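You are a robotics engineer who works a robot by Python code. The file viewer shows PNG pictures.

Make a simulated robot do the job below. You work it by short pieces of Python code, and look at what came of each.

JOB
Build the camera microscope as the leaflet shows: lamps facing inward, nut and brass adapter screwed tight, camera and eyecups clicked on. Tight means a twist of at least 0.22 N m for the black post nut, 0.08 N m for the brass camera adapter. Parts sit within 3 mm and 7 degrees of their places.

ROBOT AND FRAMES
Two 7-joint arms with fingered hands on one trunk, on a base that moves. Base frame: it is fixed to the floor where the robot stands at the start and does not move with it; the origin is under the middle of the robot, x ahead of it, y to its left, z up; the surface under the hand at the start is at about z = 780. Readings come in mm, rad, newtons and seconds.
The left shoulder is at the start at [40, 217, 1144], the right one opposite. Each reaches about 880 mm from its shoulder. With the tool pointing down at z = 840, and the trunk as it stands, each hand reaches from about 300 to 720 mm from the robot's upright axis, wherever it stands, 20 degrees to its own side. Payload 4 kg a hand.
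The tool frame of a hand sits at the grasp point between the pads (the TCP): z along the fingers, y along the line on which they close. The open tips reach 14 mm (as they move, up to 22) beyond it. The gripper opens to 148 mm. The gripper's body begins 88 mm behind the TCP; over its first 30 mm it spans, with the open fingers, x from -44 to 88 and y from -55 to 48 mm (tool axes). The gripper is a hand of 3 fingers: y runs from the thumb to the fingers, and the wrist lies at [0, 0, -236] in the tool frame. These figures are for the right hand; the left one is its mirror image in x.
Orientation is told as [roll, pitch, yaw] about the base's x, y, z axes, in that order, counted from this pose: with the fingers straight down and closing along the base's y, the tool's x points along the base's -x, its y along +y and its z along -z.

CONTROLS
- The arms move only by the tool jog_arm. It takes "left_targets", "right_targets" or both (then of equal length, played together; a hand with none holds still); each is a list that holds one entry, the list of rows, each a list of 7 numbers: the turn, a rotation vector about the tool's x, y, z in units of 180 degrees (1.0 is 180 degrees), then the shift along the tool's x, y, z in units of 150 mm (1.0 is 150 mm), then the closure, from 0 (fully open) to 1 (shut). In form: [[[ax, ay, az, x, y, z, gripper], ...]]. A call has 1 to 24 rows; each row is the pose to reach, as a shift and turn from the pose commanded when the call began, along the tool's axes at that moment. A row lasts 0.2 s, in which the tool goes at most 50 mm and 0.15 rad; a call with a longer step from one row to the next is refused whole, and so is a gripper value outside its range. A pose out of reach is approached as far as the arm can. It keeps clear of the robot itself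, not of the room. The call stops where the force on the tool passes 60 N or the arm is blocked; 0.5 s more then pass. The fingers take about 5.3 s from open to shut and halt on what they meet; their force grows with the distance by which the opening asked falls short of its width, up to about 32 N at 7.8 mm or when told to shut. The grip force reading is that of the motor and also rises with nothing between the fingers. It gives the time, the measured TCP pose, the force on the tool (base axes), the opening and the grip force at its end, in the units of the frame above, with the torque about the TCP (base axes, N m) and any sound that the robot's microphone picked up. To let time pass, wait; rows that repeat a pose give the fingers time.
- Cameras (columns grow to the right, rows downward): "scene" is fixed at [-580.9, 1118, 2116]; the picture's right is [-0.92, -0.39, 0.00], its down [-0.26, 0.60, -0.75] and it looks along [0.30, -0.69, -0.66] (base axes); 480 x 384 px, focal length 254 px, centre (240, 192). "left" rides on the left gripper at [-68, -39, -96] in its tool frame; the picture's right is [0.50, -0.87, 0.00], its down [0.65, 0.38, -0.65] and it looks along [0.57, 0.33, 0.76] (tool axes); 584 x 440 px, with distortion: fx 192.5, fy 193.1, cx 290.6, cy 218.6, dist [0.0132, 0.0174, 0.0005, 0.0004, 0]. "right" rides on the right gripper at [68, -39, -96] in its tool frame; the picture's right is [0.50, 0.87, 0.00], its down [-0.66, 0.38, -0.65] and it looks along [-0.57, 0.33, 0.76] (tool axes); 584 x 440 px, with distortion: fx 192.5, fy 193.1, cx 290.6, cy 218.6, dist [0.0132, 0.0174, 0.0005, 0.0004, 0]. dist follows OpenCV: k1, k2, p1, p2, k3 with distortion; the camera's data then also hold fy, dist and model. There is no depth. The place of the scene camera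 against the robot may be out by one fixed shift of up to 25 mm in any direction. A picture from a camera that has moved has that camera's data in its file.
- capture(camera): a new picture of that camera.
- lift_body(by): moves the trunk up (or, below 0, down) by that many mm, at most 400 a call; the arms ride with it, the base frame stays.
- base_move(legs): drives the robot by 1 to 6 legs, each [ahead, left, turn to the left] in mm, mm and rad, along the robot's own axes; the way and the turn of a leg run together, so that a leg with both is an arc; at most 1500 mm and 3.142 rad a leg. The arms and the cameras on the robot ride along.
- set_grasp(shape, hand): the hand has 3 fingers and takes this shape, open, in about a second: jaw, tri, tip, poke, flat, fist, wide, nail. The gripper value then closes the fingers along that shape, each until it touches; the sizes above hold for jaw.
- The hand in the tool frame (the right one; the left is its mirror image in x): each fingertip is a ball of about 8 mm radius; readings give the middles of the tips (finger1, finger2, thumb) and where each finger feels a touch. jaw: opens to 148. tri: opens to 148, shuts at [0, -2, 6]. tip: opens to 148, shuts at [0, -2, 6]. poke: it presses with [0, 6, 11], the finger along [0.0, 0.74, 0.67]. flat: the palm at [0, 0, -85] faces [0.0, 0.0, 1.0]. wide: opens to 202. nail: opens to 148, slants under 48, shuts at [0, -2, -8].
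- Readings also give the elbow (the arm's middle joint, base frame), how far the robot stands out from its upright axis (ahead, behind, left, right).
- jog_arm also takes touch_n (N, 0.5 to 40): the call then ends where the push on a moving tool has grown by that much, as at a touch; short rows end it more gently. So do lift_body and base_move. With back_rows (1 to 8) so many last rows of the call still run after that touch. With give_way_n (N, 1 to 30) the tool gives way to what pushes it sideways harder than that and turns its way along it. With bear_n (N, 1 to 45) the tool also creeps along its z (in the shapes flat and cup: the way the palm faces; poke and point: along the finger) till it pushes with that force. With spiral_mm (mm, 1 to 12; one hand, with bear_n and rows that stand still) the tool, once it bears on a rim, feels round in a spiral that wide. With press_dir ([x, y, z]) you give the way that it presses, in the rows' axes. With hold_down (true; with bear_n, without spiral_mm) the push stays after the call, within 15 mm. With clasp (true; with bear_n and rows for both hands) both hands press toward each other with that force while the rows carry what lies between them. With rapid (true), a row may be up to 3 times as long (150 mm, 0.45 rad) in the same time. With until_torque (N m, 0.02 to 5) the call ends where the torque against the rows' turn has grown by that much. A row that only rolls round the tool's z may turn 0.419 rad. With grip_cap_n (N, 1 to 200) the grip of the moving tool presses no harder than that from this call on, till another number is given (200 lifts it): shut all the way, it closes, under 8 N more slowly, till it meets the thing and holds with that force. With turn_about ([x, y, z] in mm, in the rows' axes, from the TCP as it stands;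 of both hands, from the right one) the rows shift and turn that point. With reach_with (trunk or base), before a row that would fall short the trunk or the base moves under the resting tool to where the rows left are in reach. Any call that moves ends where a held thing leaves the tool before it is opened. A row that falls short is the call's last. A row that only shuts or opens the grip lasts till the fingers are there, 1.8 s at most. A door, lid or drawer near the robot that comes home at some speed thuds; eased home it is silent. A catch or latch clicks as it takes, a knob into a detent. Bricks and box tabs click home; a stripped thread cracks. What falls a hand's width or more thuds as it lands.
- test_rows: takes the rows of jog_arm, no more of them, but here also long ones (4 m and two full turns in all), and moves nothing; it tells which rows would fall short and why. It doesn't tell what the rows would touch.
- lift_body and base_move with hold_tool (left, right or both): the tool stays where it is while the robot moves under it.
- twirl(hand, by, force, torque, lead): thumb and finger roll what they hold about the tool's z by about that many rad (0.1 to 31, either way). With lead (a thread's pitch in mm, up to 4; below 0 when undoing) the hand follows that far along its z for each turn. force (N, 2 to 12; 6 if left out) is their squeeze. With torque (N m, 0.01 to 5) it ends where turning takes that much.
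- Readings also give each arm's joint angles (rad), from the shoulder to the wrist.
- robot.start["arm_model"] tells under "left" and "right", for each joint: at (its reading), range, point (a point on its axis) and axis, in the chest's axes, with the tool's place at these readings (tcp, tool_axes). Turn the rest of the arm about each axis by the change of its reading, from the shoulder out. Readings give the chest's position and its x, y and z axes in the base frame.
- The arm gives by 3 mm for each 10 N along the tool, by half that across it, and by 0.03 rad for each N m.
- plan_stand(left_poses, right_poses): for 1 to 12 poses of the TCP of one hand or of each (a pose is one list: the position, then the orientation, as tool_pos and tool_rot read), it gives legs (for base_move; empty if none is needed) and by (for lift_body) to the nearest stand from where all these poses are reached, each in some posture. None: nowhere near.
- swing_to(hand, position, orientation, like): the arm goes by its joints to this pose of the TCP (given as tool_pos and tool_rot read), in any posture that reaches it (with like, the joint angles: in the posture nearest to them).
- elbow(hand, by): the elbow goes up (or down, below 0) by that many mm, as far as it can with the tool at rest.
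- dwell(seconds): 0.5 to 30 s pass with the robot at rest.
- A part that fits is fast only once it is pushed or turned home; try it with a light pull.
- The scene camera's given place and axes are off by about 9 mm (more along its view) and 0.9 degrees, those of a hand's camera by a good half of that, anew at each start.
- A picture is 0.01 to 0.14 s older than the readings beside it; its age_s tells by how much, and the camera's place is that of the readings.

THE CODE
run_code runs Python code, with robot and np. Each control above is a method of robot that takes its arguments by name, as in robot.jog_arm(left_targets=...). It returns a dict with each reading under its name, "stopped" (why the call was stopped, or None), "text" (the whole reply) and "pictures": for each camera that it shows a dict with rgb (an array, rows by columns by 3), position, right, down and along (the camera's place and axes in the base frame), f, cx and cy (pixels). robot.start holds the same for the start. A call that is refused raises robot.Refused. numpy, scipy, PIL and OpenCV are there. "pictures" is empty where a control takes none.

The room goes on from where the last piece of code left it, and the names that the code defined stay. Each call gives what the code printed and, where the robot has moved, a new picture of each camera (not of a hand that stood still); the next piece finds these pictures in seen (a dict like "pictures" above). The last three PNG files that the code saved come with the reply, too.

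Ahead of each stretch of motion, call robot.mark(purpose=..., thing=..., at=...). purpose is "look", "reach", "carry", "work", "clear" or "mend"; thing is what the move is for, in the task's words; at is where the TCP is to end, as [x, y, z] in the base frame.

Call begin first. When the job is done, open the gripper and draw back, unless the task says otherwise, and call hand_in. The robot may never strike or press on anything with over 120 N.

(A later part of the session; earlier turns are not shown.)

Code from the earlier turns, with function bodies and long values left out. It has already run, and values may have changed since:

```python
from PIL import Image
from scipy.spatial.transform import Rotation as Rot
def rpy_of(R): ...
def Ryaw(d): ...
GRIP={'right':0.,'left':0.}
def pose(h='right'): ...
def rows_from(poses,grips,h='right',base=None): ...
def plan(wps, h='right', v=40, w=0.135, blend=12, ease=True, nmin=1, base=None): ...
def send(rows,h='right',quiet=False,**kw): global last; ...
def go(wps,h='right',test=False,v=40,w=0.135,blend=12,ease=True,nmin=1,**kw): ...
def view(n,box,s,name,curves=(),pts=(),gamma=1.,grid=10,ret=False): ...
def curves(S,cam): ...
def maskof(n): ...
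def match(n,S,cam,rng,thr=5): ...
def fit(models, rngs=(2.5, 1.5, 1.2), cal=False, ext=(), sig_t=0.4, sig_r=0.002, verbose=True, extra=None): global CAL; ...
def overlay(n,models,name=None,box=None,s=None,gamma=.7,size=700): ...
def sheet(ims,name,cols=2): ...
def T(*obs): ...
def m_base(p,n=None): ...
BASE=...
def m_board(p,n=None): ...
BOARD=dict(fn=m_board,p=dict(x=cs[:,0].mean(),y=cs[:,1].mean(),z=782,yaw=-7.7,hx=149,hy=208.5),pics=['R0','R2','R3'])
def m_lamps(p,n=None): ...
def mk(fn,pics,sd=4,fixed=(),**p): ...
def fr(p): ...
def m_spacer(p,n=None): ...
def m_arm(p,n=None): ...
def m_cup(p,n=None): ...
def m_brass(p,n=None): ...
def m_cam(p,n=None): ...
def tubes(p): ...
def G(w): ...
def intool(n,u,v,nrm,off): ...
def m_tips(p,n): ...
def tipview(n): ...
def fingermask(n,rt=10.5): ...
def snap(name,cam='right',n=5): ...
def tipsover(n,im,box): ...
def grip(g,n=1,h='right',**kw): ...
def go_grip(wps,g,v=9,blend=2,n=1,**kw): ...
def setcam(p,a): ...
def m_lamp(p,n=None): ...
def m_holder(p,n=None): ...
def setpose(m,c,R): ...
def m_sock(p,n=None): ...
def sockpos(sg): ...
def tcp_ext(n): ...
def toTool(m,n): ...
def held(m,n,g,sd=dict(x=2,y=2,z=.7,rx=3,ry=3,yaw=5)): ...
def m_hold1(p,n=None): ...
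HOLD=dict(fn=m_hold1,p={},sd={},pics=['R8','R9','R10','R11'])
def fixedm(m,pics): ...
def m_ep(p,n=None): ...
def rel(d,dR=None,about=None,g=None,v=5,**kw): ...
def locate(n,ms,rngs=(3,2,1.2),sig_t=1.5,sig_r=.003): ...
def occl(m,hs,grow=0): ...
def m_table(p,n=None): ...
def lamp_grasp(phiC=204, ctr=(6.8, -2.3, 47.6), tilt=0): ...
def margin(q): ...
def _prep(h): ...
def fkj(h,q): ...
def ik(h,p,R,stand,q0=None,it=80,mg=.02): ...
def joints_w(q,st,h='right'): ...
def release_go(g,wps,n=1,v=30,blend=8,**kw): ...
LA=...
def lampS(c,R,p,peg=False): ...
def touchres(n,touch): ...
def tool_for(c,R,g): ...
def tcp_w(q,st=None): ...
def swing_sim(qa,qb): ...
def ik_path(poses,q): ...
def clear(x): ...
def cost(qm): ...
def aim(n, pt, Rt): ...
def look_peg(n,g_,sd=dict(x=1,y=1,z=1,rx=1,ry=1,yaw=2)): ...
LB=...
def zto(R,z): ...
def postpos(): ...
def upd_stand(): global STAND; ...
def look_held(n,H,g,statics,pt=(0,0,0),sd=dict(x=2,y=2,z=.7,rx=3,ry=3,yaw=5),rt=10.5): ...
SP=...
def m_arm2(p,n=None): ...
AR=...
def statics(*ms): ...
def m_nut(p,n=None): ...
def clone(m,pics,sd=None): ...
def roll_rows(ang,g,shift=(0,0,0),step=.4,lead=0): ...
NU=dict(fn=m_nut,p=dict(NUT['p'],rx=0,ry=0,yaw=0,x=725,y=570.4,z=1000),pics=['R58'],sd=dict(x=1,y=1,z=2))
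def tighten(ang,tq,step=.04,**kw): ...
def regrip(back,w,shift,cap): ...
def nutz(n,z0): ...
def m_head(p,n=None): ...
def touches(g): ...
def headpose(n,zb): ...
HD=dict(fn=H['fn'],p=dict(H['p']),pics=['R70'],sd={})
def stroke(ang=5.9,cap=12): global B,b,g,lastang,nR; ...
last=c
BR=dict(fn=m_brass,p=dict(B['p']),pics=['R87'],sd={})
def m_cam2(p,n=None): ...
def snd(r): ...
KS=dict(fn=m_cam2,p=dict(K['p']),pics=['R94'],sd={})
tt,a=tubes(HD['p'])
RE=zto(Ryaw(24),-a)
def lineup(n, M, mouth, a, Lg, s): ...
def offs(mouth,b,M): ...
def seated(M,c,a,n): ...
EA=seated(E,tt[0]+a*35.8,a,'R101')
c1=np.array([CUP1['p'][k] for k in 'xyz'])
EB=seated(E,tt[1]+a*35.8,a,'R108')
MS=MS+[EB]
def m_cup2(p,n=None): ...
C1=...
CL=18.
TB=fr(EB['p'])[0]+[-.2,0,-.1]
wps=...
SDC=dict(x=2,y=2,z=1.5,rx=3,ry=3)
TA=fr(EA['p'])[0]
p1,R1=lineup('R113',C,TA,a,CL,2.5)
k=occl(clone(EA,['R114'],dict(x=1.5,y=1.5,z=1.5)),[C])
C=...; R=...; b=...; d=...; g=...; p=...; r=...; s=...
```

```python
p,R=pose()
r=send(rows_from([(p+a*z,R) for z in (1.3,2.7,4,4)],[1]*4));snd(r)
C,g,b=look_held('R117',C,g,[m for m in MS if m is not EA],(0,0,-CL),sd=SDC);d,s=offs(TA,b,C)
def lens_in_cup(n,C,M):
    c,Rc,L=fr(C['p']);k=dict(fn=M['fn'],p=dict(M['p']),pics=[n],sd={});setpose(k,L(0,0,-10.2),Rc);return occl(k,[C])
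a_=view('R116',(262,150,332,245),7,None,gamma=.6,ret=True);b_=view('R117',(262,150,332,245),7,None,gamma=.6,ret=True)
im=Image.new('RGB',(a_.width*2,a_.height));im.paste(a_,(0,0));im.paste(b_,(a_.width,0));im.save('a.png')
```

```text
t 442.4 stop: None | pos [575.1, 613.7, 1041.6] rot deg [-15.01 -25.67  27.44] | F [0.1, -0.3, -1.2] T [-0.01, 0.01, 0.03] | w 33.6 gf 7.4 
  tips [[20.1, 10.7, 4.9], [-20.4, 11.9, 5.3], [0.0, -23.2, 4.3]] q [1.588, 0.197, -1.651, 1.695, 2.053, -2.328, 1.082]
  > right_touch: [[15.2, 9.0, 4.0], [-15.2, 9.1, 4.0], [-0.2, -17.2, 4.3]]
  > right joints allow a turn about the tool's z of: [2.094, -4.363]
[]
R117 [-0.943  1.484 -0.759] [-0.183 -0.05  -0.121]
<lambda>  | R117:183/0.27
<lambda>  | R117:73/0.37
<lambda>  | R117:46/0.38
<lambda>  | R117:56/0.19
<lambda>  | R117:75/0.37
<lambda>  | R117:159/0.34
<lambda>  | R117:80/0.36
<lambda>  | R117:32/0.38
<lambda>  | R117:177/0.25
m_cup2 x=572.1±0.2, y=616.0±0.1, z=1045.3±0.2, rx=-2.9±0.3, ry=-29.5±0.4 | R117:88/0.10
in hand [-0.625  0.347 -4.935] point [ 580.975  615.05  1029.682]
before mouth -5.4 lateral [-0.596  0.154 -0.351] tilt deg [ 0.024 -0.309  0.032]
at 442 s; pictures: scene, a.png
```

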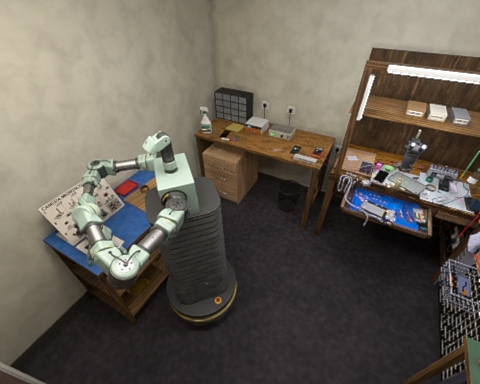

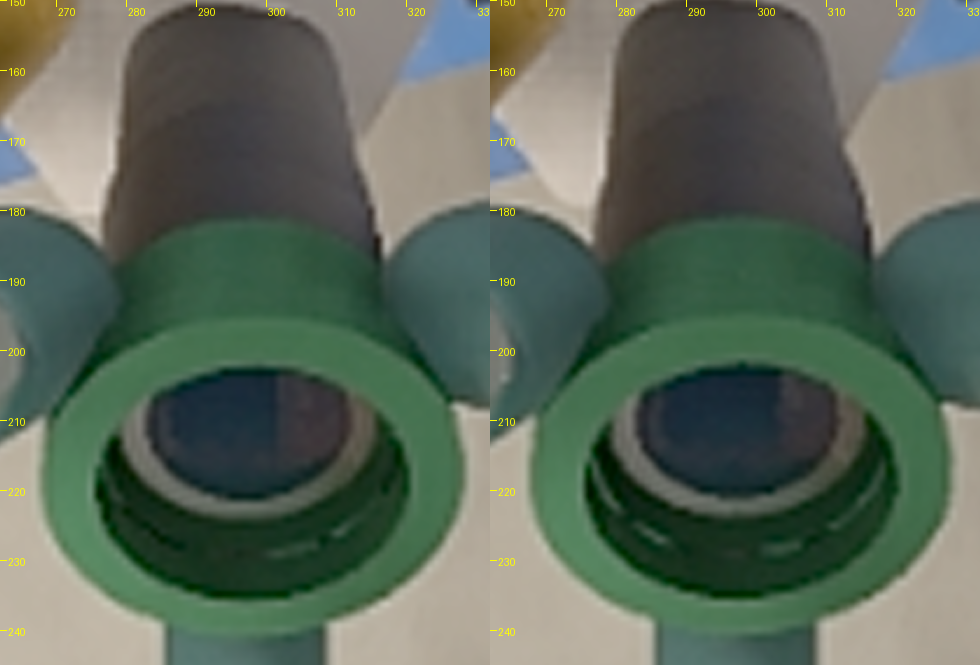

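```python
r=rel(-a*4.2,v=1.5,touch_n=3.5);snd(r)
C,g,b=look_held('R118',C,g,[m for m in MS if m is not EA],(0,0,-CL),sd=SDC);d,s=offs(TA,b,C)
p,R=pose()
wps=[(p+a*42,R,G(48)),([585,450,1075],zto(Ryaw(28),-a+[0,0,-.4]),G(58)),([625,170,910],Ryaw(36),G(58)),([c1[0]+10,c1[1]+8,846],Ryaw(38),G(58)),([c1[0],c1[1],832],Ryaw(38),G(58))]
t=go(wps,test=True)
poses,_=plan(wps,v=35,blend=12);Q=ik_path(poses,last['right_joint angles']);print(Q[-1],max(e for q,e in Q),max(q[3] for q,e in Q))
```

```text
t 444.2 stop: stopped in row 5 (right hand): the force on the tool changed by as much as was asked; the commanded pose now lies on the row's line, as far along as the tool got | pos [575.0, 613.3, 1039.0] rot deg [-15.01 -25.73  27.5 ] | F [-0.5, 0.9, 2.9] T [-0.03, 0.02, 0.01] | w 32.5 gf 7.3 
  tips [[17.9, 11.5, 5.1], [-20.1, 12.2, 4.2], [0.0, -23.2, 4.3]] q [1.583, 0.197, -1.655, 1.693, 2.044, -2.323, 1.08]
  > right_touch: [[13.2, 8.8, 3.4], [-16.5, 8.2, 5.1], [0.0, -17.0, 5.1]]
  > right joints allow a turn about the tool's z of: [2.094, -4.363]
  > stopped in row 5 (right hand): the force on the tool changed by as much as was asked; the commanded pose now lies on the row's line, as far along as the tool got
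[]
R118 [-0.804  1.815 -0.727] [-0.229 -0.118 -0.146]
<lambda>  | R118:178/0.20
<lambda>  | R118:60/0.35
<lambda>  | R118:43/0.37
<lambda>  | R118:56/0.20
<lambda>  | R118:74/0.37
<lambda>  | R118:150/0.49
<lambda>  | R118:81/0.37
<lambda>  | R118:34/0.39
<lambda>  | R118:176/0.26
m_cup2 x=572.3±0.2, y=616.0±0.2, z=1043.0±0.2, rx=-2.9±0.4, ry=-30.1±0.4 | R118:77/0.10
in hand [-0.931  0.342 -5.061] point [ 581.341  615.118 1027.44 ]
before mouth -7.6 lateral [ 0.093 -0.02   0.055] tilt deg [ 0.014  0.246 -0.006]
20 rows: every row is in reach
right fingertips at the last pose, as now bent (base frame): [[507.0, 37.0, 825.0], [538.0, 62.0, 826.0], [543.0, 22.0, 826.0]]
(array([ 0.68 ,  1.784, -1.841,  2.338,  0.892, -0.823, -0.307]), np.float64(0.005303909216473462)) 0.03546317037728671 2.4332330105471525
at 444 s; pictures: scene
```

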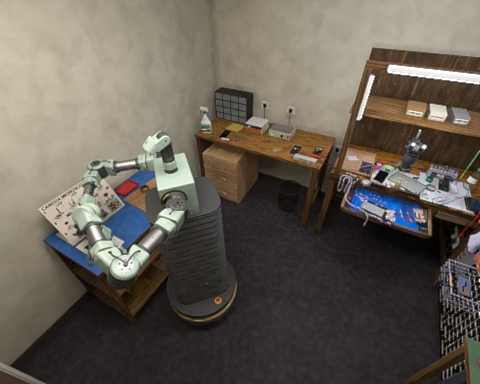

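```python
CA=seated(C,TA+a*10.3,a,'R118');CA['p']['inner']=0
robot.mark(purpose='clear',thing='first eyecup',at=[float(x) for x in wps[0][0]])
r=release_go(G(48),wps[:1],v=12);snd(r)
snap('R119')
if not r['stopped']:
    robot.mark(purpose='reach',thing='second eyecup',at=[float(c1[0]),float(c1[1]),804.5])
    r=go(wps[1:],v=38,blend=12)
    snap('R120')
MS=MS+[CA]
locate('R119',[occl(m,[o for o in MS if o is not m and o is not BASE]) for m in MS if m is not EA and m is not CA])
k=clone(CA,['R119'],dict(x=2,y=2,z=2,rx=2,ry=2));fit([k],rngs=(3,2,1.2));print(fr(k['p'])[0]-fr(CA['p'])[0])
overlay('R119',[CA,EB,occl(EA,[CA]),KS],'a.png')
C1['p']['inner']=1
locate('R120',[C1,BOARD,HOLD])
C=clone(C1,['R120'],dict(x=2,y=2,z=.3));fit([C],rngs=(3,2,1.2));print(tcp_ext('R120')[0])
overlay('R120',[C],'b.png')
```

```text
t 447.0 stop: None | pos [554.6, 615.2, 1075.2] rot deg [-15.01 -25.67  27.33] | F [-0.4, 0.0, 0.4] T [0.02, 0.02, -0.02] | w 49.4 gf 0.0 
  tips [[28.2, 15.6, 5.8], [-27.5, 16.9, 5.8], [-0.3, -32.7, 6.3]] q [1.693, 0.161, -1.681, 1.714, 2.161, -2.314, 1.127]
  > right joints allow a turn about the tool's z of: [2.443, -4.363]
[]
t 452.2 stop: None | pos [531.3, 41.6, 831.3] rot deg [ 0.   -0.17 37.93] | F [-0.2, 0.7, 0.2] T [0.01, 0.0, -0.02] | w 58.6 gf 0.2 
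  tips [[31.9, 18.1, 6.2], [-31.6, 17.6, 6.9], [-0.4, -36.6, 5.9]] q [0.71, 1.766, -1.871, 2.33, 0.873, -0.827, -0.284]
  > right joints allow a turn about the tool's z of: [3.491, -2.793]
camera place differs by [-0.576 -2.867  1.19 ]
R119 [-0.976  1.941 -1.049] [-0.176 -0.095  0.009]
<lambda>  | R119:205/0.21
<lambda>  | R119:49/0.27
<lambda>  | R119:54/0.39
<lambda>  | R119:61/0.26
<lambda>  | R119:108/0.38
<lambda>  | R119:165/0.39
<lambda>  | R119:98/0.30
<lambda>  | R119:46/0.27
<lambda>  | R119:189/0.23
m_cup2 x=572.3±0.2, y=615.9±0.1, z=1042.9±0.2, rx=-3.1±0.4, ry=-30.2±0.4 | R119:153/0.12
[-0.221 -0.06  -0.018]
R120 [-0.053  0.264 -0.943] [-0.035  0.072  0.051]
m_cup2  | R120:178/0.10
m_board  | R120:52/0.12
m_hold1  | 
m_cup2 x=528.3±0.0, y=39.3±0.1, z=805.3±0.2 | R120:178/0.10
[531.247  41.864 830.357]
at 452 s; pictures: scene, right, a.png, b.png
```

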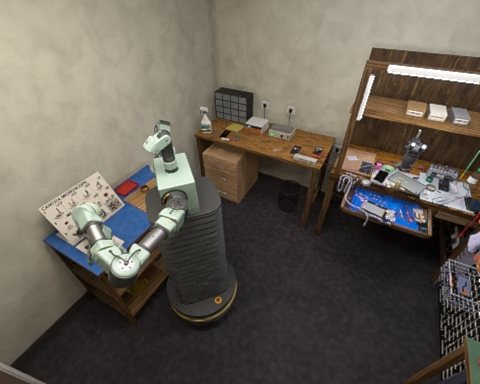

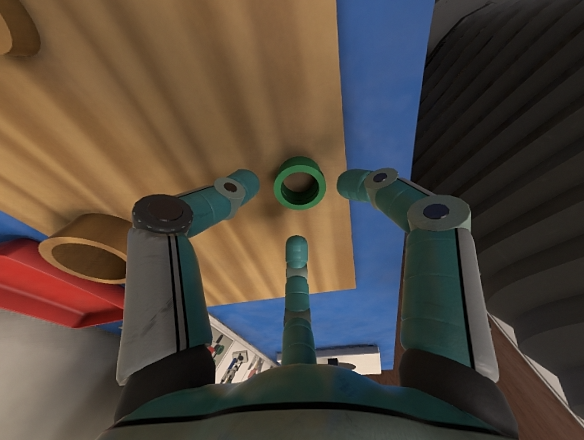

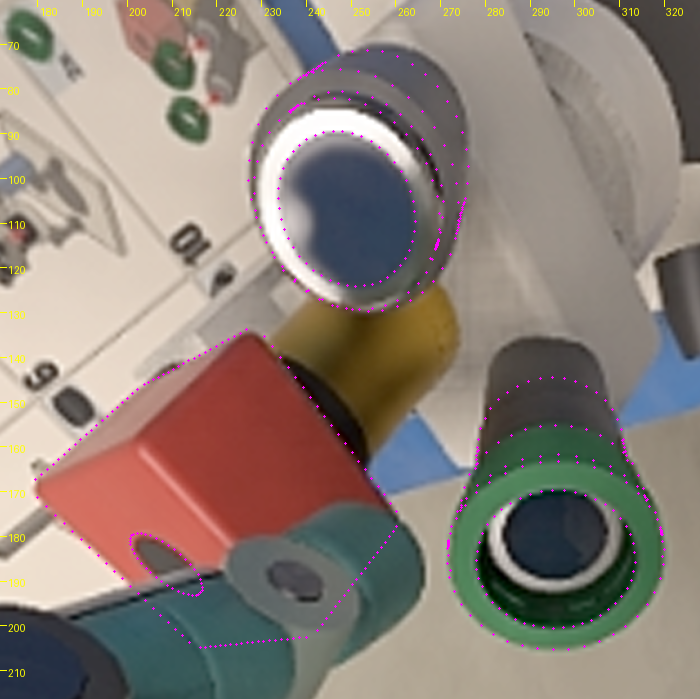

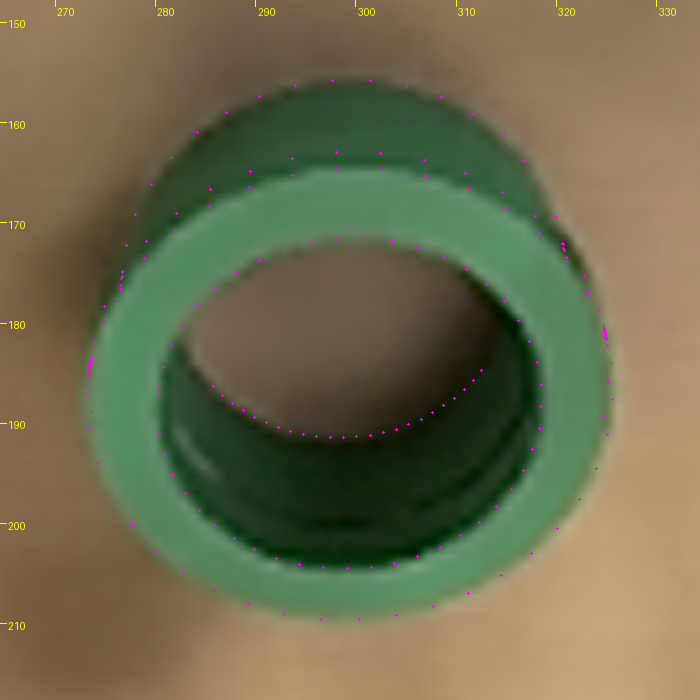

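```python
p,R=pose();t=tcp_ext('R120')[0];d=np.array([C['p']['x'],C['p']['y'],804.8])-t;d[:2]*=.4
r=go([(p+d+[0,0,14],R,G(50)),(p+d,R,G(50))],v=5,blend=4,touch_n=4)
snap('R121');locate('R121',[C1,BOARD,HOLD]);C=clone(C1,['R121'],dict(x=2,y=2,z=.3));fit([C],rngs=(3,2,1.2));t=tcp_ext('R121')[0];print(t)
d=np.array([C['p']['x'],C['p']['y'],804.])-t;print(d)
if np.linalg.norm(d)<4.5:
    p,R=pose();gs=[GRIP['right'],1,1] if np.linalg.norm(d)>2 else [1,1]
    r=send(rows_from([(p+d*.75,R)]*len(gs),gs),grip_cap_n=7.5)
    snap('R122');locate('R122',[BOARD,HOLD]);C['p'].update(rx=0,ry=0,yaw=0)
    g=(np.array([-.3,0,-4.5]),pose()[1].T);C=held(C,'R122',g,SDC);fit([C],rngs=(4,3,2,1.2));g=toTool(C,'R122');print(g)
    overlay('R122',[C],'a.png')
p,R=pose()
th=TB+a*(CL-4.7+10)
wps=[(p+[2,2,25],R,None),([625,170,910],Ryaw(36),None),([585,410,1075],zto(Ryaw(28),-a+[0,0,-.4]),None),(th+a*40,RE,None),(th,RE,None)]
t=go(wps,test=True);print(th)
```

```text
t 454.2 stop: None | pos [530.0, 39.3, 804.1] rot deg [ 0.   -0.29 37.93] | F [0.3, 0.0, -0.4] T [0.0, 0.02, 0.01] | w 50.1 gf 0.2 
  tips [[27.8, 16.2, 6.0], [-28.9, 17.2, 5.4], [0.1, -33.9, 5.7]] q [0.696, 1.698, -1.925, 2.265, 0.768, -0.782, -0.213]
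  > right joints allow a turn about the tool's z of: [3.316, -2.793]
R121 [-0.111 -0.121 -0.094] [-0.102  0.13   0.012]
m_cup2  | R121:170/0.12
m_board  | R121:51/0.10
m_hold1  | 
m_cup2 x=528.3±0.0, y=39.3±0.1, z=805.3±0.1 | R121:170/0.10
[529.889  39.179 804.006]
[-1.569  0.15  -0.006]
t 455.1 stop: None | pos [529.7, 38.1, 804.9] rot deg [ 0.   -0.06 37.93] | F [0.3, 1.1, -0.1] T [0.01, -0.03, -0.02] | w 34.3 gf 7.4 
  tips [[23.5, 13.6, 6.1], [-23.3, 12.5, 6.0], [0.0, -23.0, 6.3]] q [0.696, 1.696, -1.927, 2.269, 0.761, -0.784, -0.206]
  > right_touch: [[17.3, 10.9, 4.4], [-17.5, 9.1, 3.8], [1.1, -15.1, 3.8]]
  > right joints allow a turn about the tool's z of: [3.316, -2.793]
camera place differs by [-0.525 -2.949  1.53 ]
R122 [-1.015  0.757 -0.766] [0.015 0.008 0.08 ]
m_board  | R122:52/0.10
m_hold1  | 
m_cup2 x=527.2±0.1, y=40.3±0.2, z=807.4±0.2, rx=-4.4±0.2, ry=1.0±0.3 | R122:129/0.10
(array([ 0.264,  2.05 , -3.269]), array([[-0.789, -0.612, -0.063],
       [-0.615,  0.787,  0.051],
       [ 0.018,  0.078, -0.997]]))
20 rows: every row is in reach
right fingertips at the last pose, as now bent (base frame): [[536.0, 558.0, 1036.0], [573.0, 577.0, 1056.0], [567.0, 535.0, 1055.0]]
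[ 559.9    555.051 1053.843]
at 455 s; pictures: scene, right, a.png
```

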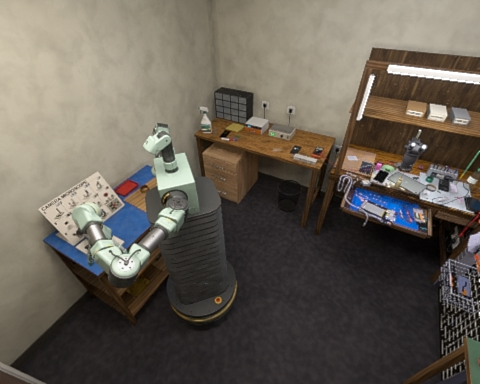

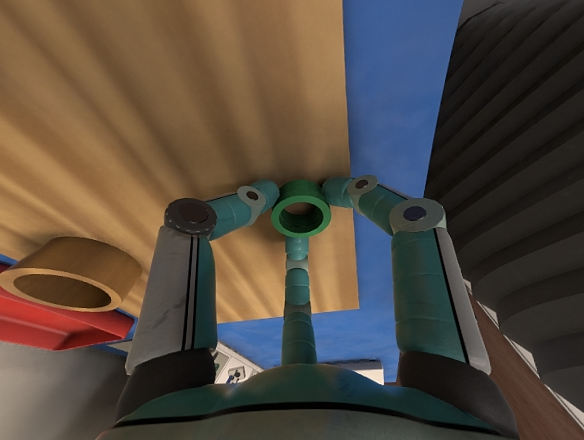

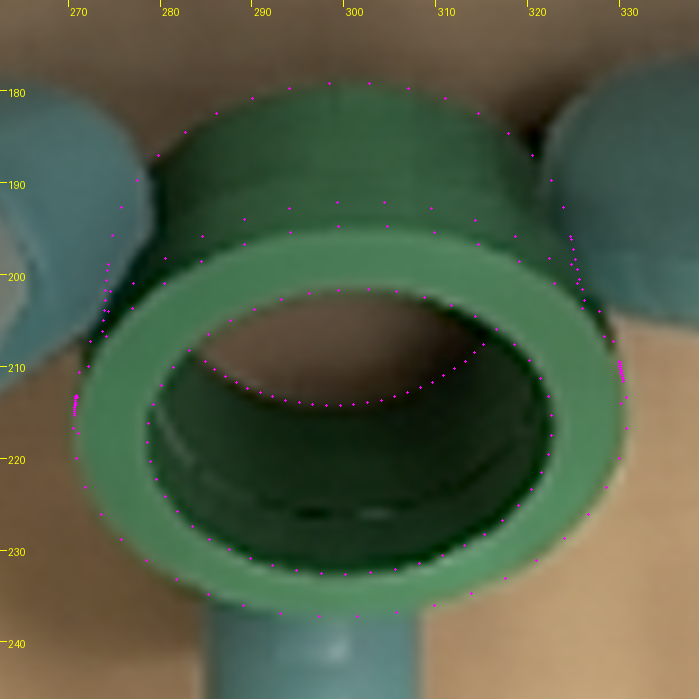

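```python
robot.mark(purpose='carry',thing='second eyecup',at=[float(x) for x in TB+a*8])
r=go(wps[:1],v=9)
snap('R123');locate('R123',[BOARD,HOLD]);C=held(C,'R123',g,SDC);fit([C],rngs=(4,3,2,1.2));g=toTool(C,'R123');print(g)
overlay('R123',[C],'b.png')
if not r['stopped'] and r['right_grip_width']>28:
    Rc=zto(RE@g[1],a);th,Rt=tool_for(TB+a*(CL+9),Rc,g);print(th,np.degrees(rpy_of(Rt)))
    assert np.degrees(Rot.from_matrix(Rt@RE.T).magnitude())<8
    r=go(wps[1:3]+[(th+a*40,Rt,None),(th,Rt,None)],v=38,blend=14)
    C['p']['inner']=0
    C,g,b=look_held('R124',C,g,MS,(0,0,-CL),sd=SDC);d,s=offs(TB,b,C)
    k=occl(clone(EB,['R124'],dict(x=1.5,y=1.5,z=1.5)),[C]);fit([k],rngs=(2,1.2));print(fr(k['p'])[0]-TB)
    overlay('R124',[C,k,occl(KS,[C]),occl(CA,[C])],'a.png')
```

```text
t 456.6 stop: None | pos [531.6, 41.2, 828.3] rot deg [ 0.11 -0.06 37.87] | F [-0.3, 0.3, -1.3] T [0.0, -0.03, -0.01] | w 33.6 gf 7.3 
  tips [[21.2, 12.4, 4.9], [-21.7, 12.3, 4.6], [-0.3, -21.5, 4.8]] q [0.693, 1.763, -1.862, 2.327, 0.859, -0.822, -0.274]
  > right_touch: [[15.4, 10.9, 4.8], [-17.4, 8.8, 4.4], [0.9, -16.7, 4.1]]
  > right joints allow a turn about the tool's z of: [3.491, -2.793]
R123 [-0.99  -0.14   0.538] [-0.046 -0.118  0.093]
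m_board  | R123:53/0.10
m_hold1  | 
m_cup2 x=529.5±0.1, y=42.3±0.2, z=833.9±0.2, rx=0.1±0.2, ry=0.3±0.3 | R123:110/0.11
(array([ 0.088,  1.652, -5.074]), array([[-0.789, -0.615, -0.006],
       [-0.615,  0.789, -0.004],
       [ 0.007,  0.   , -1.   ]]))
[ 561.243  553.513 1053.126] [-16.259 -26.019  27.765]
t 461.9 stop: None | pos [555.3, 555.1, 1054.1] rot deg [-16.44 -25.95  28.07] | F [0.0, 0.6, 0.4] T [0.02, 0.02, -0.01] | w 32.7 gf 7.3 
  tips [[21.5, 12.1, 4.4], [-21.7, 12.3, 4.6], [-0.3, -20.8, 4.9]] q [1.67, 0.274, -1.716, 1.953, 2.187, -2.365, 1.292]
  > right_touch: [[16.3, 9.9, 4.2], [-16.1, 8.2, 4.6], [1.4, -16.5, 3.6]]
  > right joints allow a turn about the tool's z of: [2.094, -4.538]
camera place differs by [-1.086 -1.213 -2.453]
R124 [-0.057  1.074  0.303] [-0.036 -0.236 -0.191]
<lambda>  | R124:327/0.31
<lambda>  | R124:49/0.59
<lambda>  | R124:4/0.50
<lambda>  | R124:82/0.20
<lambda>  | R124:167/0.31
<lambda>  | R124:112/0.25
<lambda>  | R124:138/0.30
<lambda>  | 
<lambda>  | R124:12/0.25
<lambda>  | R124:76/0.12
<lambda>  | R124:114/0.10
m_cup2 x=551.5±0.2, y=557.7±0.1, z=1058.4±0.1, rx=-3.0±0.4, ry=-30.2±0.4 | R124:97/0.10
in hand [ 0.562  1.61  -5.472] point [ 560.518  556.742 1042.913]
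before mouth 13.6 lateral [ 4.199 -2.176  2.535] tilt deg [0.15  0.341 0.067]
<lambda> x=572.2±0.5, y=554.1±0.3, z=1033.3±0.5 | R124:82/0.12
[ 0.694  0.184 -0.351]
at 462 s; pictures: scene, right, b.png, a.png
```

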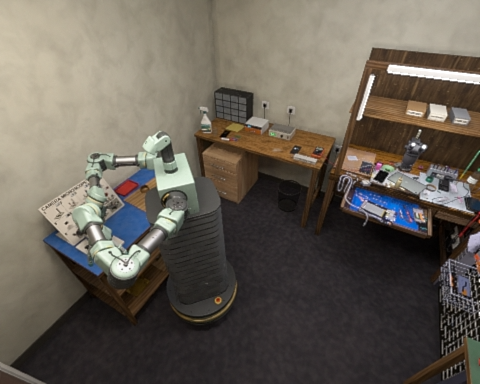

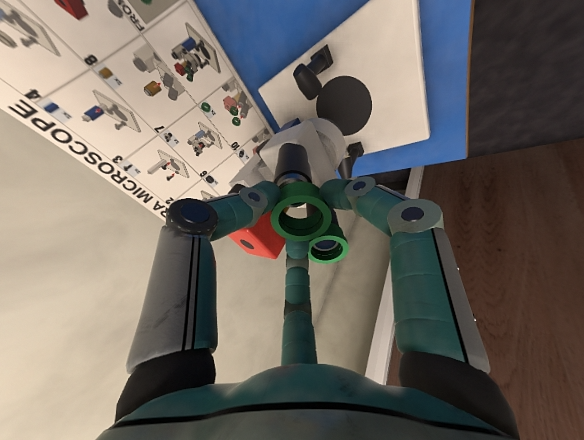

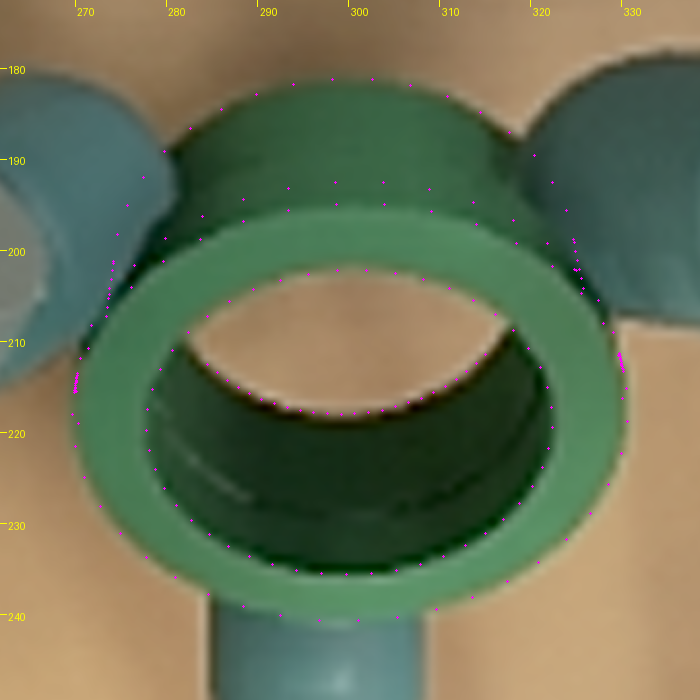

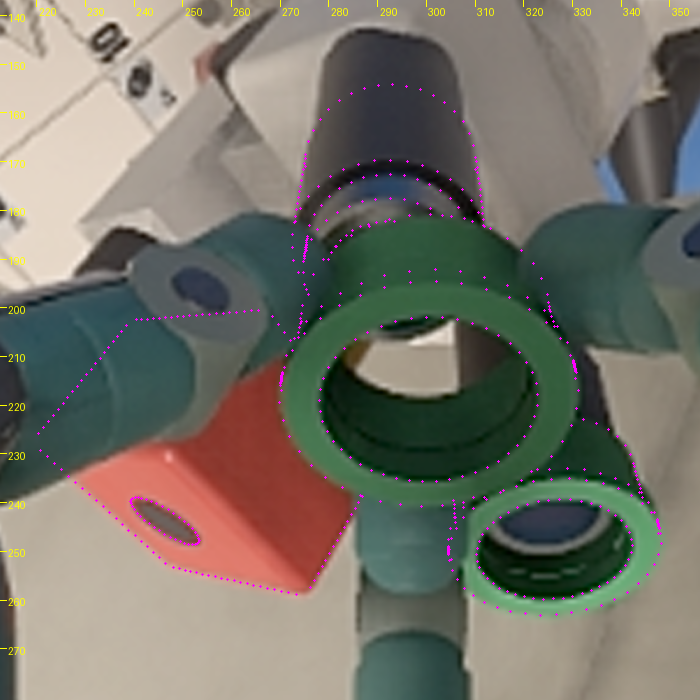

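```python
p,R=pose();TB=TB+[.2,0.05,-.1]
r=go([(p+d*.55-a*9.5,R,None)],v=3,touch_n=4)
C,g,b=look_held('R125',C,g,MS,(0,0,-CL),sd=SDC);d,s=offs(TB,b,C)
overlay('R125',[C,occl(EB,[C])],'a.png')
if np.linalg.norm(d)<1.8 and not r['stopped']:
    robot.mark(purpose='work',thing='second eyecup',at=[float(x) for x in TB+a*5.3])
    p,R=pose()
    r=go([(p+d*.7-a*.5,R,None),(p+d*.7-a*(s+8+4),R,None)],v=1.5,blend=.5,touch_n=6);snd(r)
    C,g,b=look_held('R126',C,g,MS,(0,0,-CL),sd=SDC);d,s=offs(TB,b,C)
    overlay('R126',[C,occl(EB,[C])],'b.png')
```

```text
t 463.6 stop: None | pos [564.4, 551.9, 1048.3] rot deg [-16.44 -25.95  28.07] | F [-0.6, -0.7, -1.0] T [-0.01, -0.02, 0.02] | w 33.3 gf 7.3 
  tips [[20.8, 11.9, 5.1], [-19.8, 12.2, 5.2], [-0.3, -20.8, 4.9]] q [1.653, 0.295, -1.716, 1.955, 2.161, -2.363, 1.272]
  > right_touch: [[16.2, 9.5, 3.2], [-15.8, 9.3, 4.0], [0.3, -15.4, 4.1]]
  > right joints allow a turn about the tool's z of: [1.92, -4.538]
R125 [-1.573  1.139 -0.042] [-0.018 -0.217 -0.172]
<lambda>  | R125:314/0.35
<lambda>  | R125:42/0.58
<lambda>  | R125:2/0.20
<lambda>  | R125:82/0.16
<lambda>  | R125:161/0.32
<lambda>  | R125:106/0.30
<lambda>  | R125:138/0.28
<lambda>  | 
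<lambda>  | R125:14/0.19
<lambda>  | R125:46/0.17
<lambda>  | R125:125/0.18
m_cup2 x=558.9±0.2, y=554.3±0.1, z=1052.6±0.1, rx=-2.7±0.3, ry=-29.6±0.4 | R125:83/0.09
in hand [ 0.677  1.321 -5.757] point [ 567.813  553.403 1036.946]
before mouth 4.8 lateral [1.468 0.775 0.797] tilt deg [-0.122 -0.221 -0.057]
at 464 s; pictures: scene, right, a.png
```

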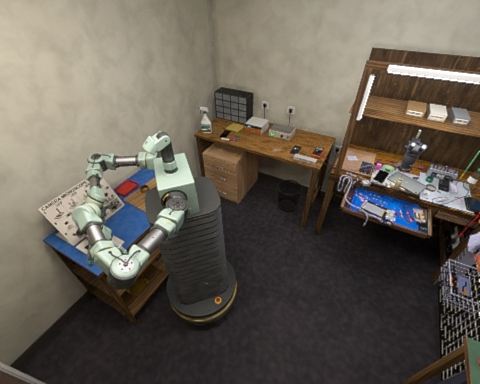

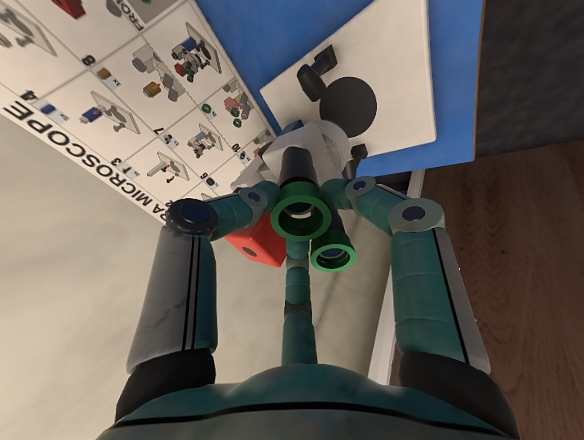

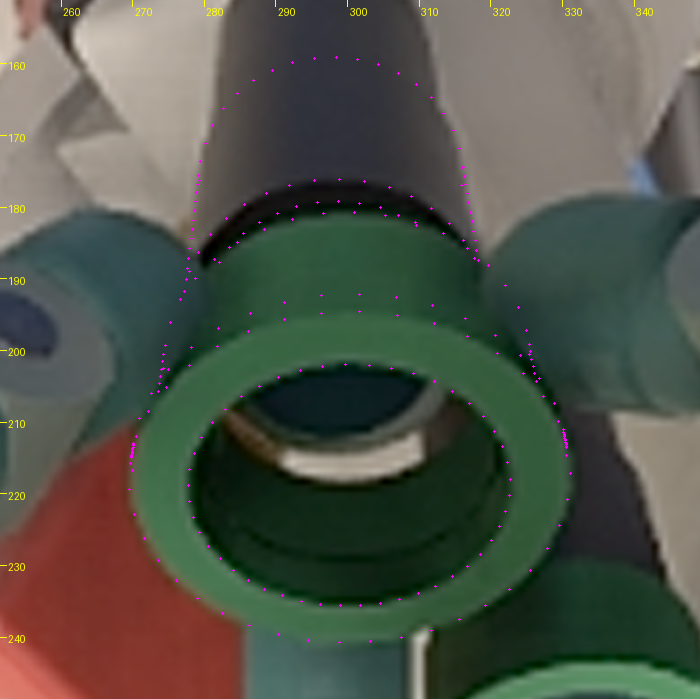

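```python
robot.mark(purpose='work',thing='second eyecup',at=[float(x) for x in TB+a*5.3])
p,R=pose()
r=go([(p+d*.65-a*2.5,R,None),(p+d*.65-a*(s+8+4),R,None)],v=1.5,blend=.5,touch_n=6);snd(r)
C,g,b=look_held('R126',C,g,MS,(0,0,-CL),sd=SDC);d,s=offs(TB,b,C)
overlay('R126',[C,occl(EB,[C])],'b.png')
```

```text
t 466.8 stop: stopped in row 13 (right hand): the force on the tool changed by as much as was asked; the commanded pose now lies on the row's line, as far along as the tool got | pos [570.8, 551.2, 1038.2] rot deg [-16.62 -25.95  28.13] | F [1.1, -0.7, 2.8] T [-0.03, -0.06, 0.01] | w 34.0 gf 7.7 
  tips [[21.3, 11.7, 4.9], [-19.8, 12.2, 5.2], [0.2, -22.3, 4.8]] q [1.625, 0.305, -1.716, 1.943, 2.124, -2.358, 1.25]
  > right_touch: [[15.3, 10.1, 4.5], [-15.6, 9.1, 4.0], [0.7, -15.4, 5.1]]
  > right joints allow a turn about the tool's z of: [1.92, -4.538]
  > heard: snap
  > stopped in row 13 (right hand): the force on the tool changed by as much as was asked; the commanded pose now lies on the row's line, as far along as the tool got
['heard: snap']
R126 [-1.324  1.485  0.402] [ 0.087 -0.189 -0.134]
<lambda>  | R126:308/0.35
<lambda>  | R126:55/0.41
<lambda>  | R126:14/0.35
<lambda>  | R126:84/0.11
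<lambda>  | R126:166/0.34
<lambda>  | R126:80/0.30
<lambda>  | R126:138/0.28
<lambda>  | 
<lambda>  | R126:22/0.20
<lambda>  | R126:16/0.24
<lambda>  | R126:132/0.12
m_cup2 x=565.6±0.2, y=553.9±0.1, z=1043.4±0.1, rx=-3.0±0.3, ry=-30.3±0.4 | R126:98/0.10
in hand [ 0.502  1.177 -6.146] point [ 574.636  552.942 1027.846]
before mouth -6.5 lateral [0.261 0.671 0.111] tilt deg [0.097 0.469 0.028]
at 467 s; pictures: scene, right, b.png
```

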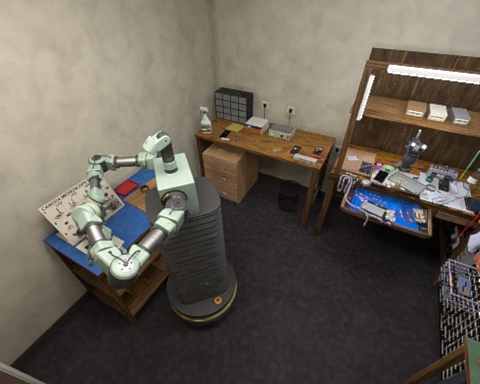

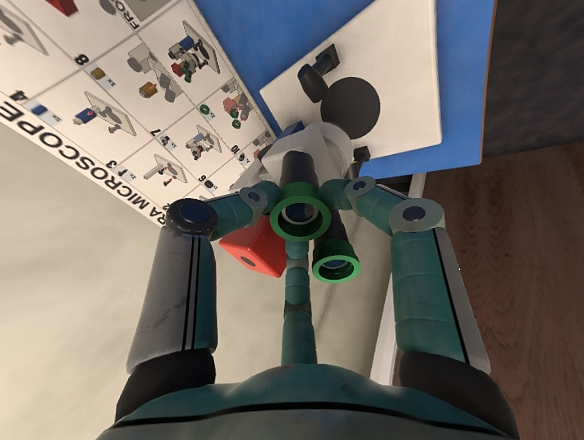

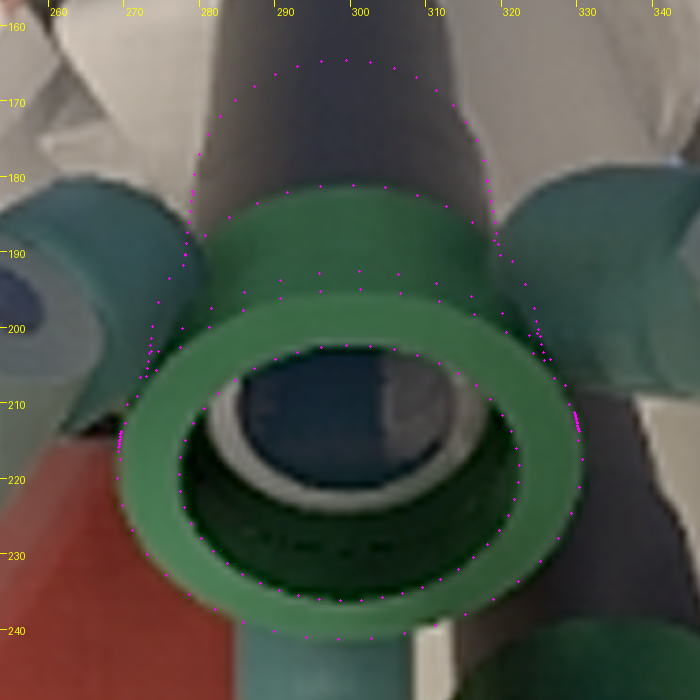

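```python
p,R=pose()
r=send(rows_from([(p+a*z,R) for z in (1.3,2.7,4,4)],[1]*4));snd(r)
M2=[m for m in MS if m is not EB]
C,g,b=look_held('R127',C,g,M2,(0,0,-CL),sd=SDC);d,s=offs(TB,b,C)
r=rel(-a*4.6,v=1.5,touch_n=3.5);snd(r)
C,g,b=look_held('R128',C,g,M2,(0,0,-CL),sd=SDC);d,s=offs(TB,b,C)
ims=[view(n,(264,150,334,245),6,None,gamma=.6,ret=True) for n in ('R126','R127','R128')]
im=Image.new('RGB',(ims[0].width*3,ims[0].height))
for i,x in enumerate(ims): im.paste(x,(i*x.width,0))
im.save('a.png')
```

```text
t 467.7 stop: None | pos [568.9, 551.7, 1040.7] rot deg [-16.44 -26.01  27.9 ] | F [1.0, -0.8, -1.6] T [-0.01, 0.0, -0.04] | w 33.9 gf 7.2 
  tips [[21.3, 11.7, 4.9], [-19.8, 12.2, 5.2], [0.2, -22.3, 4.8]] q [1.635, 0.304, -1.719, 1.948, 2.133, -2.354, 1.255]
  > right_touch: [[15.4, 9.5, 4.2], [-16.3, 8.8, 3.3], [1.6, -16.1, 4.6]]
  > right joints allow a turn about the tool's z of: [1.92, -4.538]
[]
R127 [-0.721  1.136  0.82 ] [-0.046 -0.214 -0.034]
<lambda>  | R127:304/0.31
<lambda>  | R127:81/0.63
<lambda>  | R127:9/0.30
<lambda>  | R127:83/0.19
<lambda>  | R127:166/0.35
<lambda>  | R127:90/0.35
<lambda>  | R127:133/0.32
<lambda>  | 
<lambda>  | R127:21/0.18
<lambda>  | R127:132/0.11
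m_cup2 x=564.4±0.2, y=554.1±0.1, z=1045.9±0.1, rx=-2.7±0.3, ry=-30.0±0.4 | R127:100/0.10
in hand [ 0.563  1.273 -5.762] point [ 573.382  553.225 1030.337]
before mouth -3.7 lateral [0.125 0.529 0.041] tilt deg [-0.159  0.199 -0.103]
t 469.2 stop: None | pos [570.8, 551.7, 1039.0] rot deg [-16.44 -26.01  27.9 ] | F [-0.6, 0.0, 2.2] T [-0.03, -0.02, -0.02] | w 33.9 gf 7.4 
  tips [[21.3, 11.7, 4.9], [-20.4, 11.7, 4.8], [0.2, -22.3, 4.8]] q [1.627, 0.307, -1.719, 1.944, 2.121, -2.353, 1.248]
  > right_touch: [[15.6, 10.2, 4.0], [-16.2, 9.3, 4.1], [1.4, -15.9, 5.6]]
  > right joints allow a turn about the tool's z of: [1.92, -4.538]
[]
R128 [-1.402  0.904 -0.315] [ 0.002 -0.235 -0.002]
<lambda>  | R128:308/0.31
<lambda>  | R128:70/0.52
<lambda>  | R128:13/0.40
<lambda>  | R128:82/0.19
<lambda>  | R128:167/0.35
<lambda>  | R128:79/0.34
<lambda>  | R128:137/0.27
<lambda>  | 
<lambda>  | R128:21/0.18
<lambda>  | R128:147/0.11
m_cup2 x=565.5±0.2, y=553.9±0.1, z=1043.4±0.1, rx=-3.0±0.3, ry=-30.4±0.4 | R128:97/0.10
in hand [ 0.495  1.303 -6.069] point [ 574.588  552.955 1027.853]
before mouth -6.4 lateral [0.294 0.66  0.13 ] tilt deg [0.139 0.58  0.046]
at 469 s; pictures: scene, a.png
```

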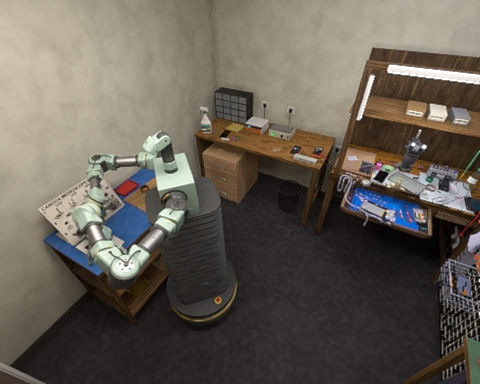

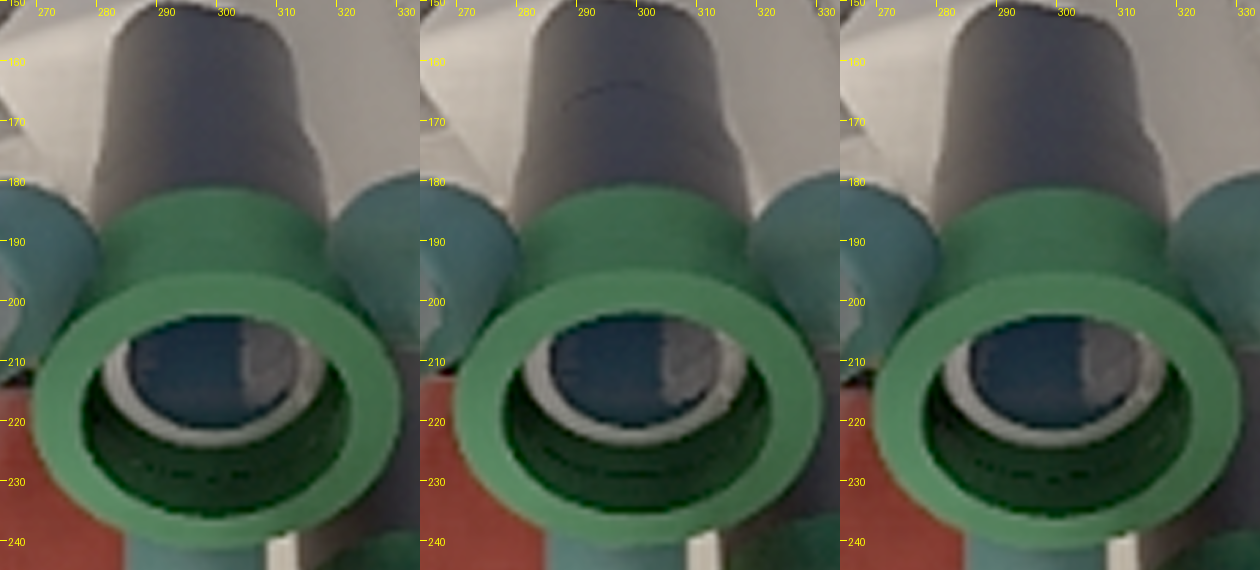

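```python
p,R=pose()
wps=[(p+a*45,R,G(48)),(p+a*115+[15,-25,0],R,0.)]
t=go(wps,test=True)
if 'every row' in t['text']:
    robot.mark(purpose='clear',thing='second eyecup',at=[float(x) for x in wps[1][0]])
    r=release_go(G(48),wps,v=14);snd(r)
    snap('R129')
    CB=seated(C,TB+a*10.3,a,'R128');CB['p']['inner']=0
    ALL=MS+[CB,SP]
    oc=lambda m,mm=None: occl(mm or m,[o for o in ALL if o is not m and o is not BASE])
    locate('R129',[oc(m) for m in (BASE,AR,NU,SP,HD,KS)])
    for nm,m in (('lampA',LA),('lampB',LB),('head',HD),('brass',BR),('cam',KS),('cupA',CA),('cupB',CB)):
        k=oc(m,clone(m,['R129'],dict(x=1.5,y=1.5,z=1.5)));fit([k],rngs=(2,1.2));print(nm,np.array([k['p'][q]-m['p'][q] for q in 'xyz']))
    overlay('R129',[oc(m) for m in ALL],'a.png',size=1000)
    view('R129',(200,10,420,230),4.5,'b.png',gamma=.7)
```

```text
5 rows: every row is in reach
right fingertips at the last pose, as now bent (base frame): [[510.0, 534.0, 1121.0], [544.0, 552.0, 1138.0], [539.0, 512.0, 1138.0]]
t 472.9 stop: None | pos [530.1, 532.4, 1136.5] rot deg [-16.56 -25.95  27.9 ] | F [0.5, 0.1, -0.5] T [0.01, 0.0, 0.02] | w 148.2 gf 0.1 
  tips [[70.7, 41.3, 5.5], [-70.5, 40.5, 6.4], [-0.2, -81.5, 5.5]] q [1.929, 0.264, -1.721, 2.044, 2.414, -2.3, 1.319]
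  > right joints allow a turn about the tool's z of: [2.443, -4.712]
[]
R129 [-1.674  1.628 -0.369] [ 0.034 -0.129  0.052]
<lambda>  | R129:307/0.29
<lambda>  | R129:194/0.28
<lambda>  | R129:87/0.53
<lambda>  | R129:27/0.11
<lambda>  | R129:61/0.30
<lambda>  | R129:160/0.31
<lambda> x=620.0±0.7, y=507.0±0.2, z=814.1±1.2 | R129:165/0.23
lampA [-0.418  0.316  0.189]
<lambda> x=632.5±0.7, y=650.6±0.7, z=813.8±1.2 | R129:143/0.46
lampB [ 0.247  0.439 -0.08 ]
<lambda> x=626.9±0.6, y=579.4±0.4, z=970.5±1.0 | R129:63/0.20
head [ 0.342 -0.027  0.126]
<lambda> x=636.1±1.0, y=578.5±0.5, z=1027.3±1.0 | R129:61/0.37
brass [-0.248  0.322 -0.512]
<lambda> x=637.6±0.6, y=578.7±0.3, z=1064.6±0.4 | R129:160/0.19
cam [ 1.461  0.861 -1.609]
<lambda> x=573.2±0.4, y=616.2±0.5, z=1042.1±0.5 | R129:168/0.11
cupA [ 0.634  0.197 -0.877]
<lambda> x=567.1±0.3, y=554.9±0.2, z=1041.8±0.4 | R129:156/0.17
cupB [ 0.531  0.481 -0.645]
at 473 s; pictures: scene, right, a.png, b.png
```

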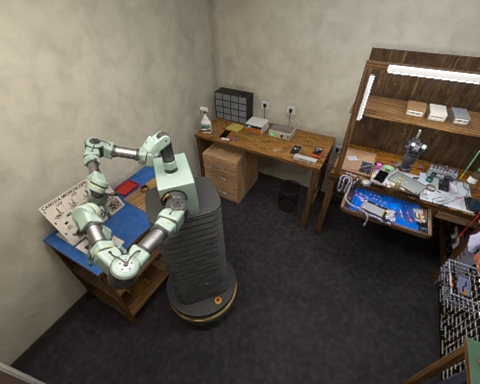

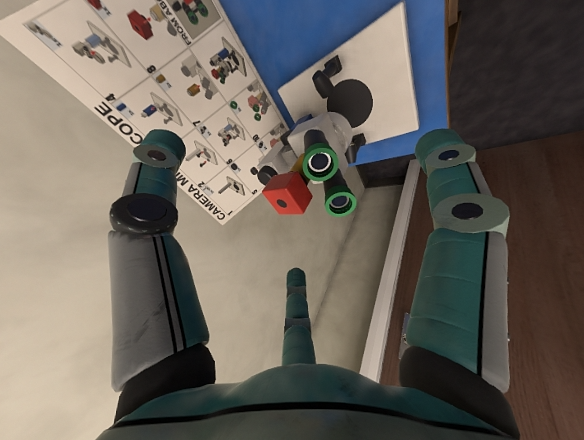

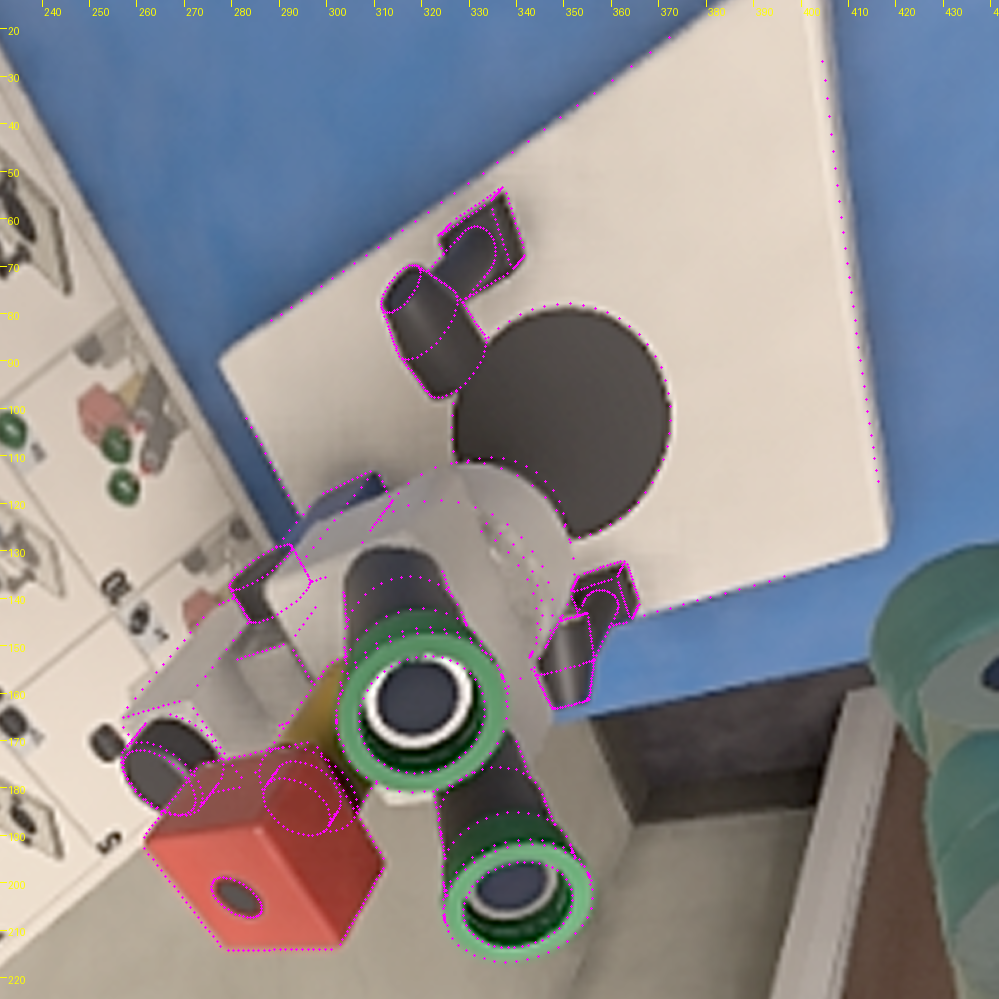

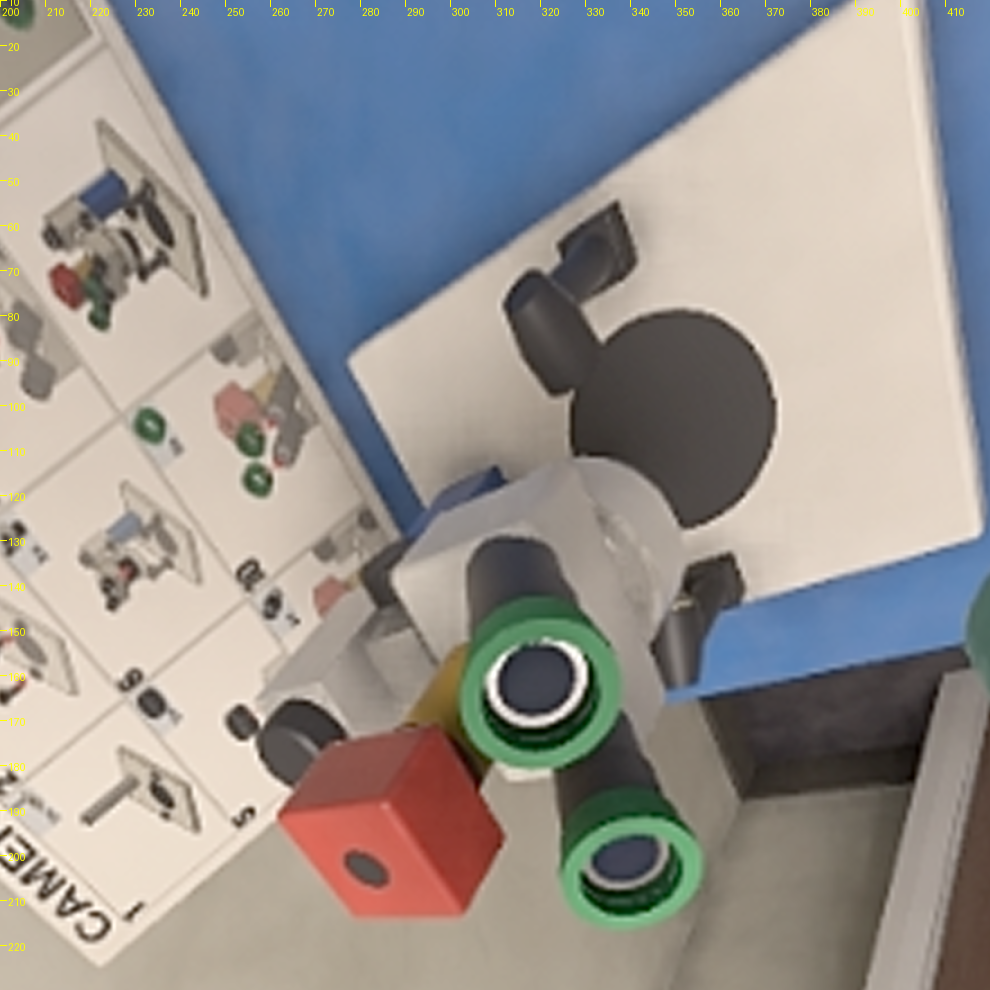

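Request:
hand_in()

```text
Handed in.
```

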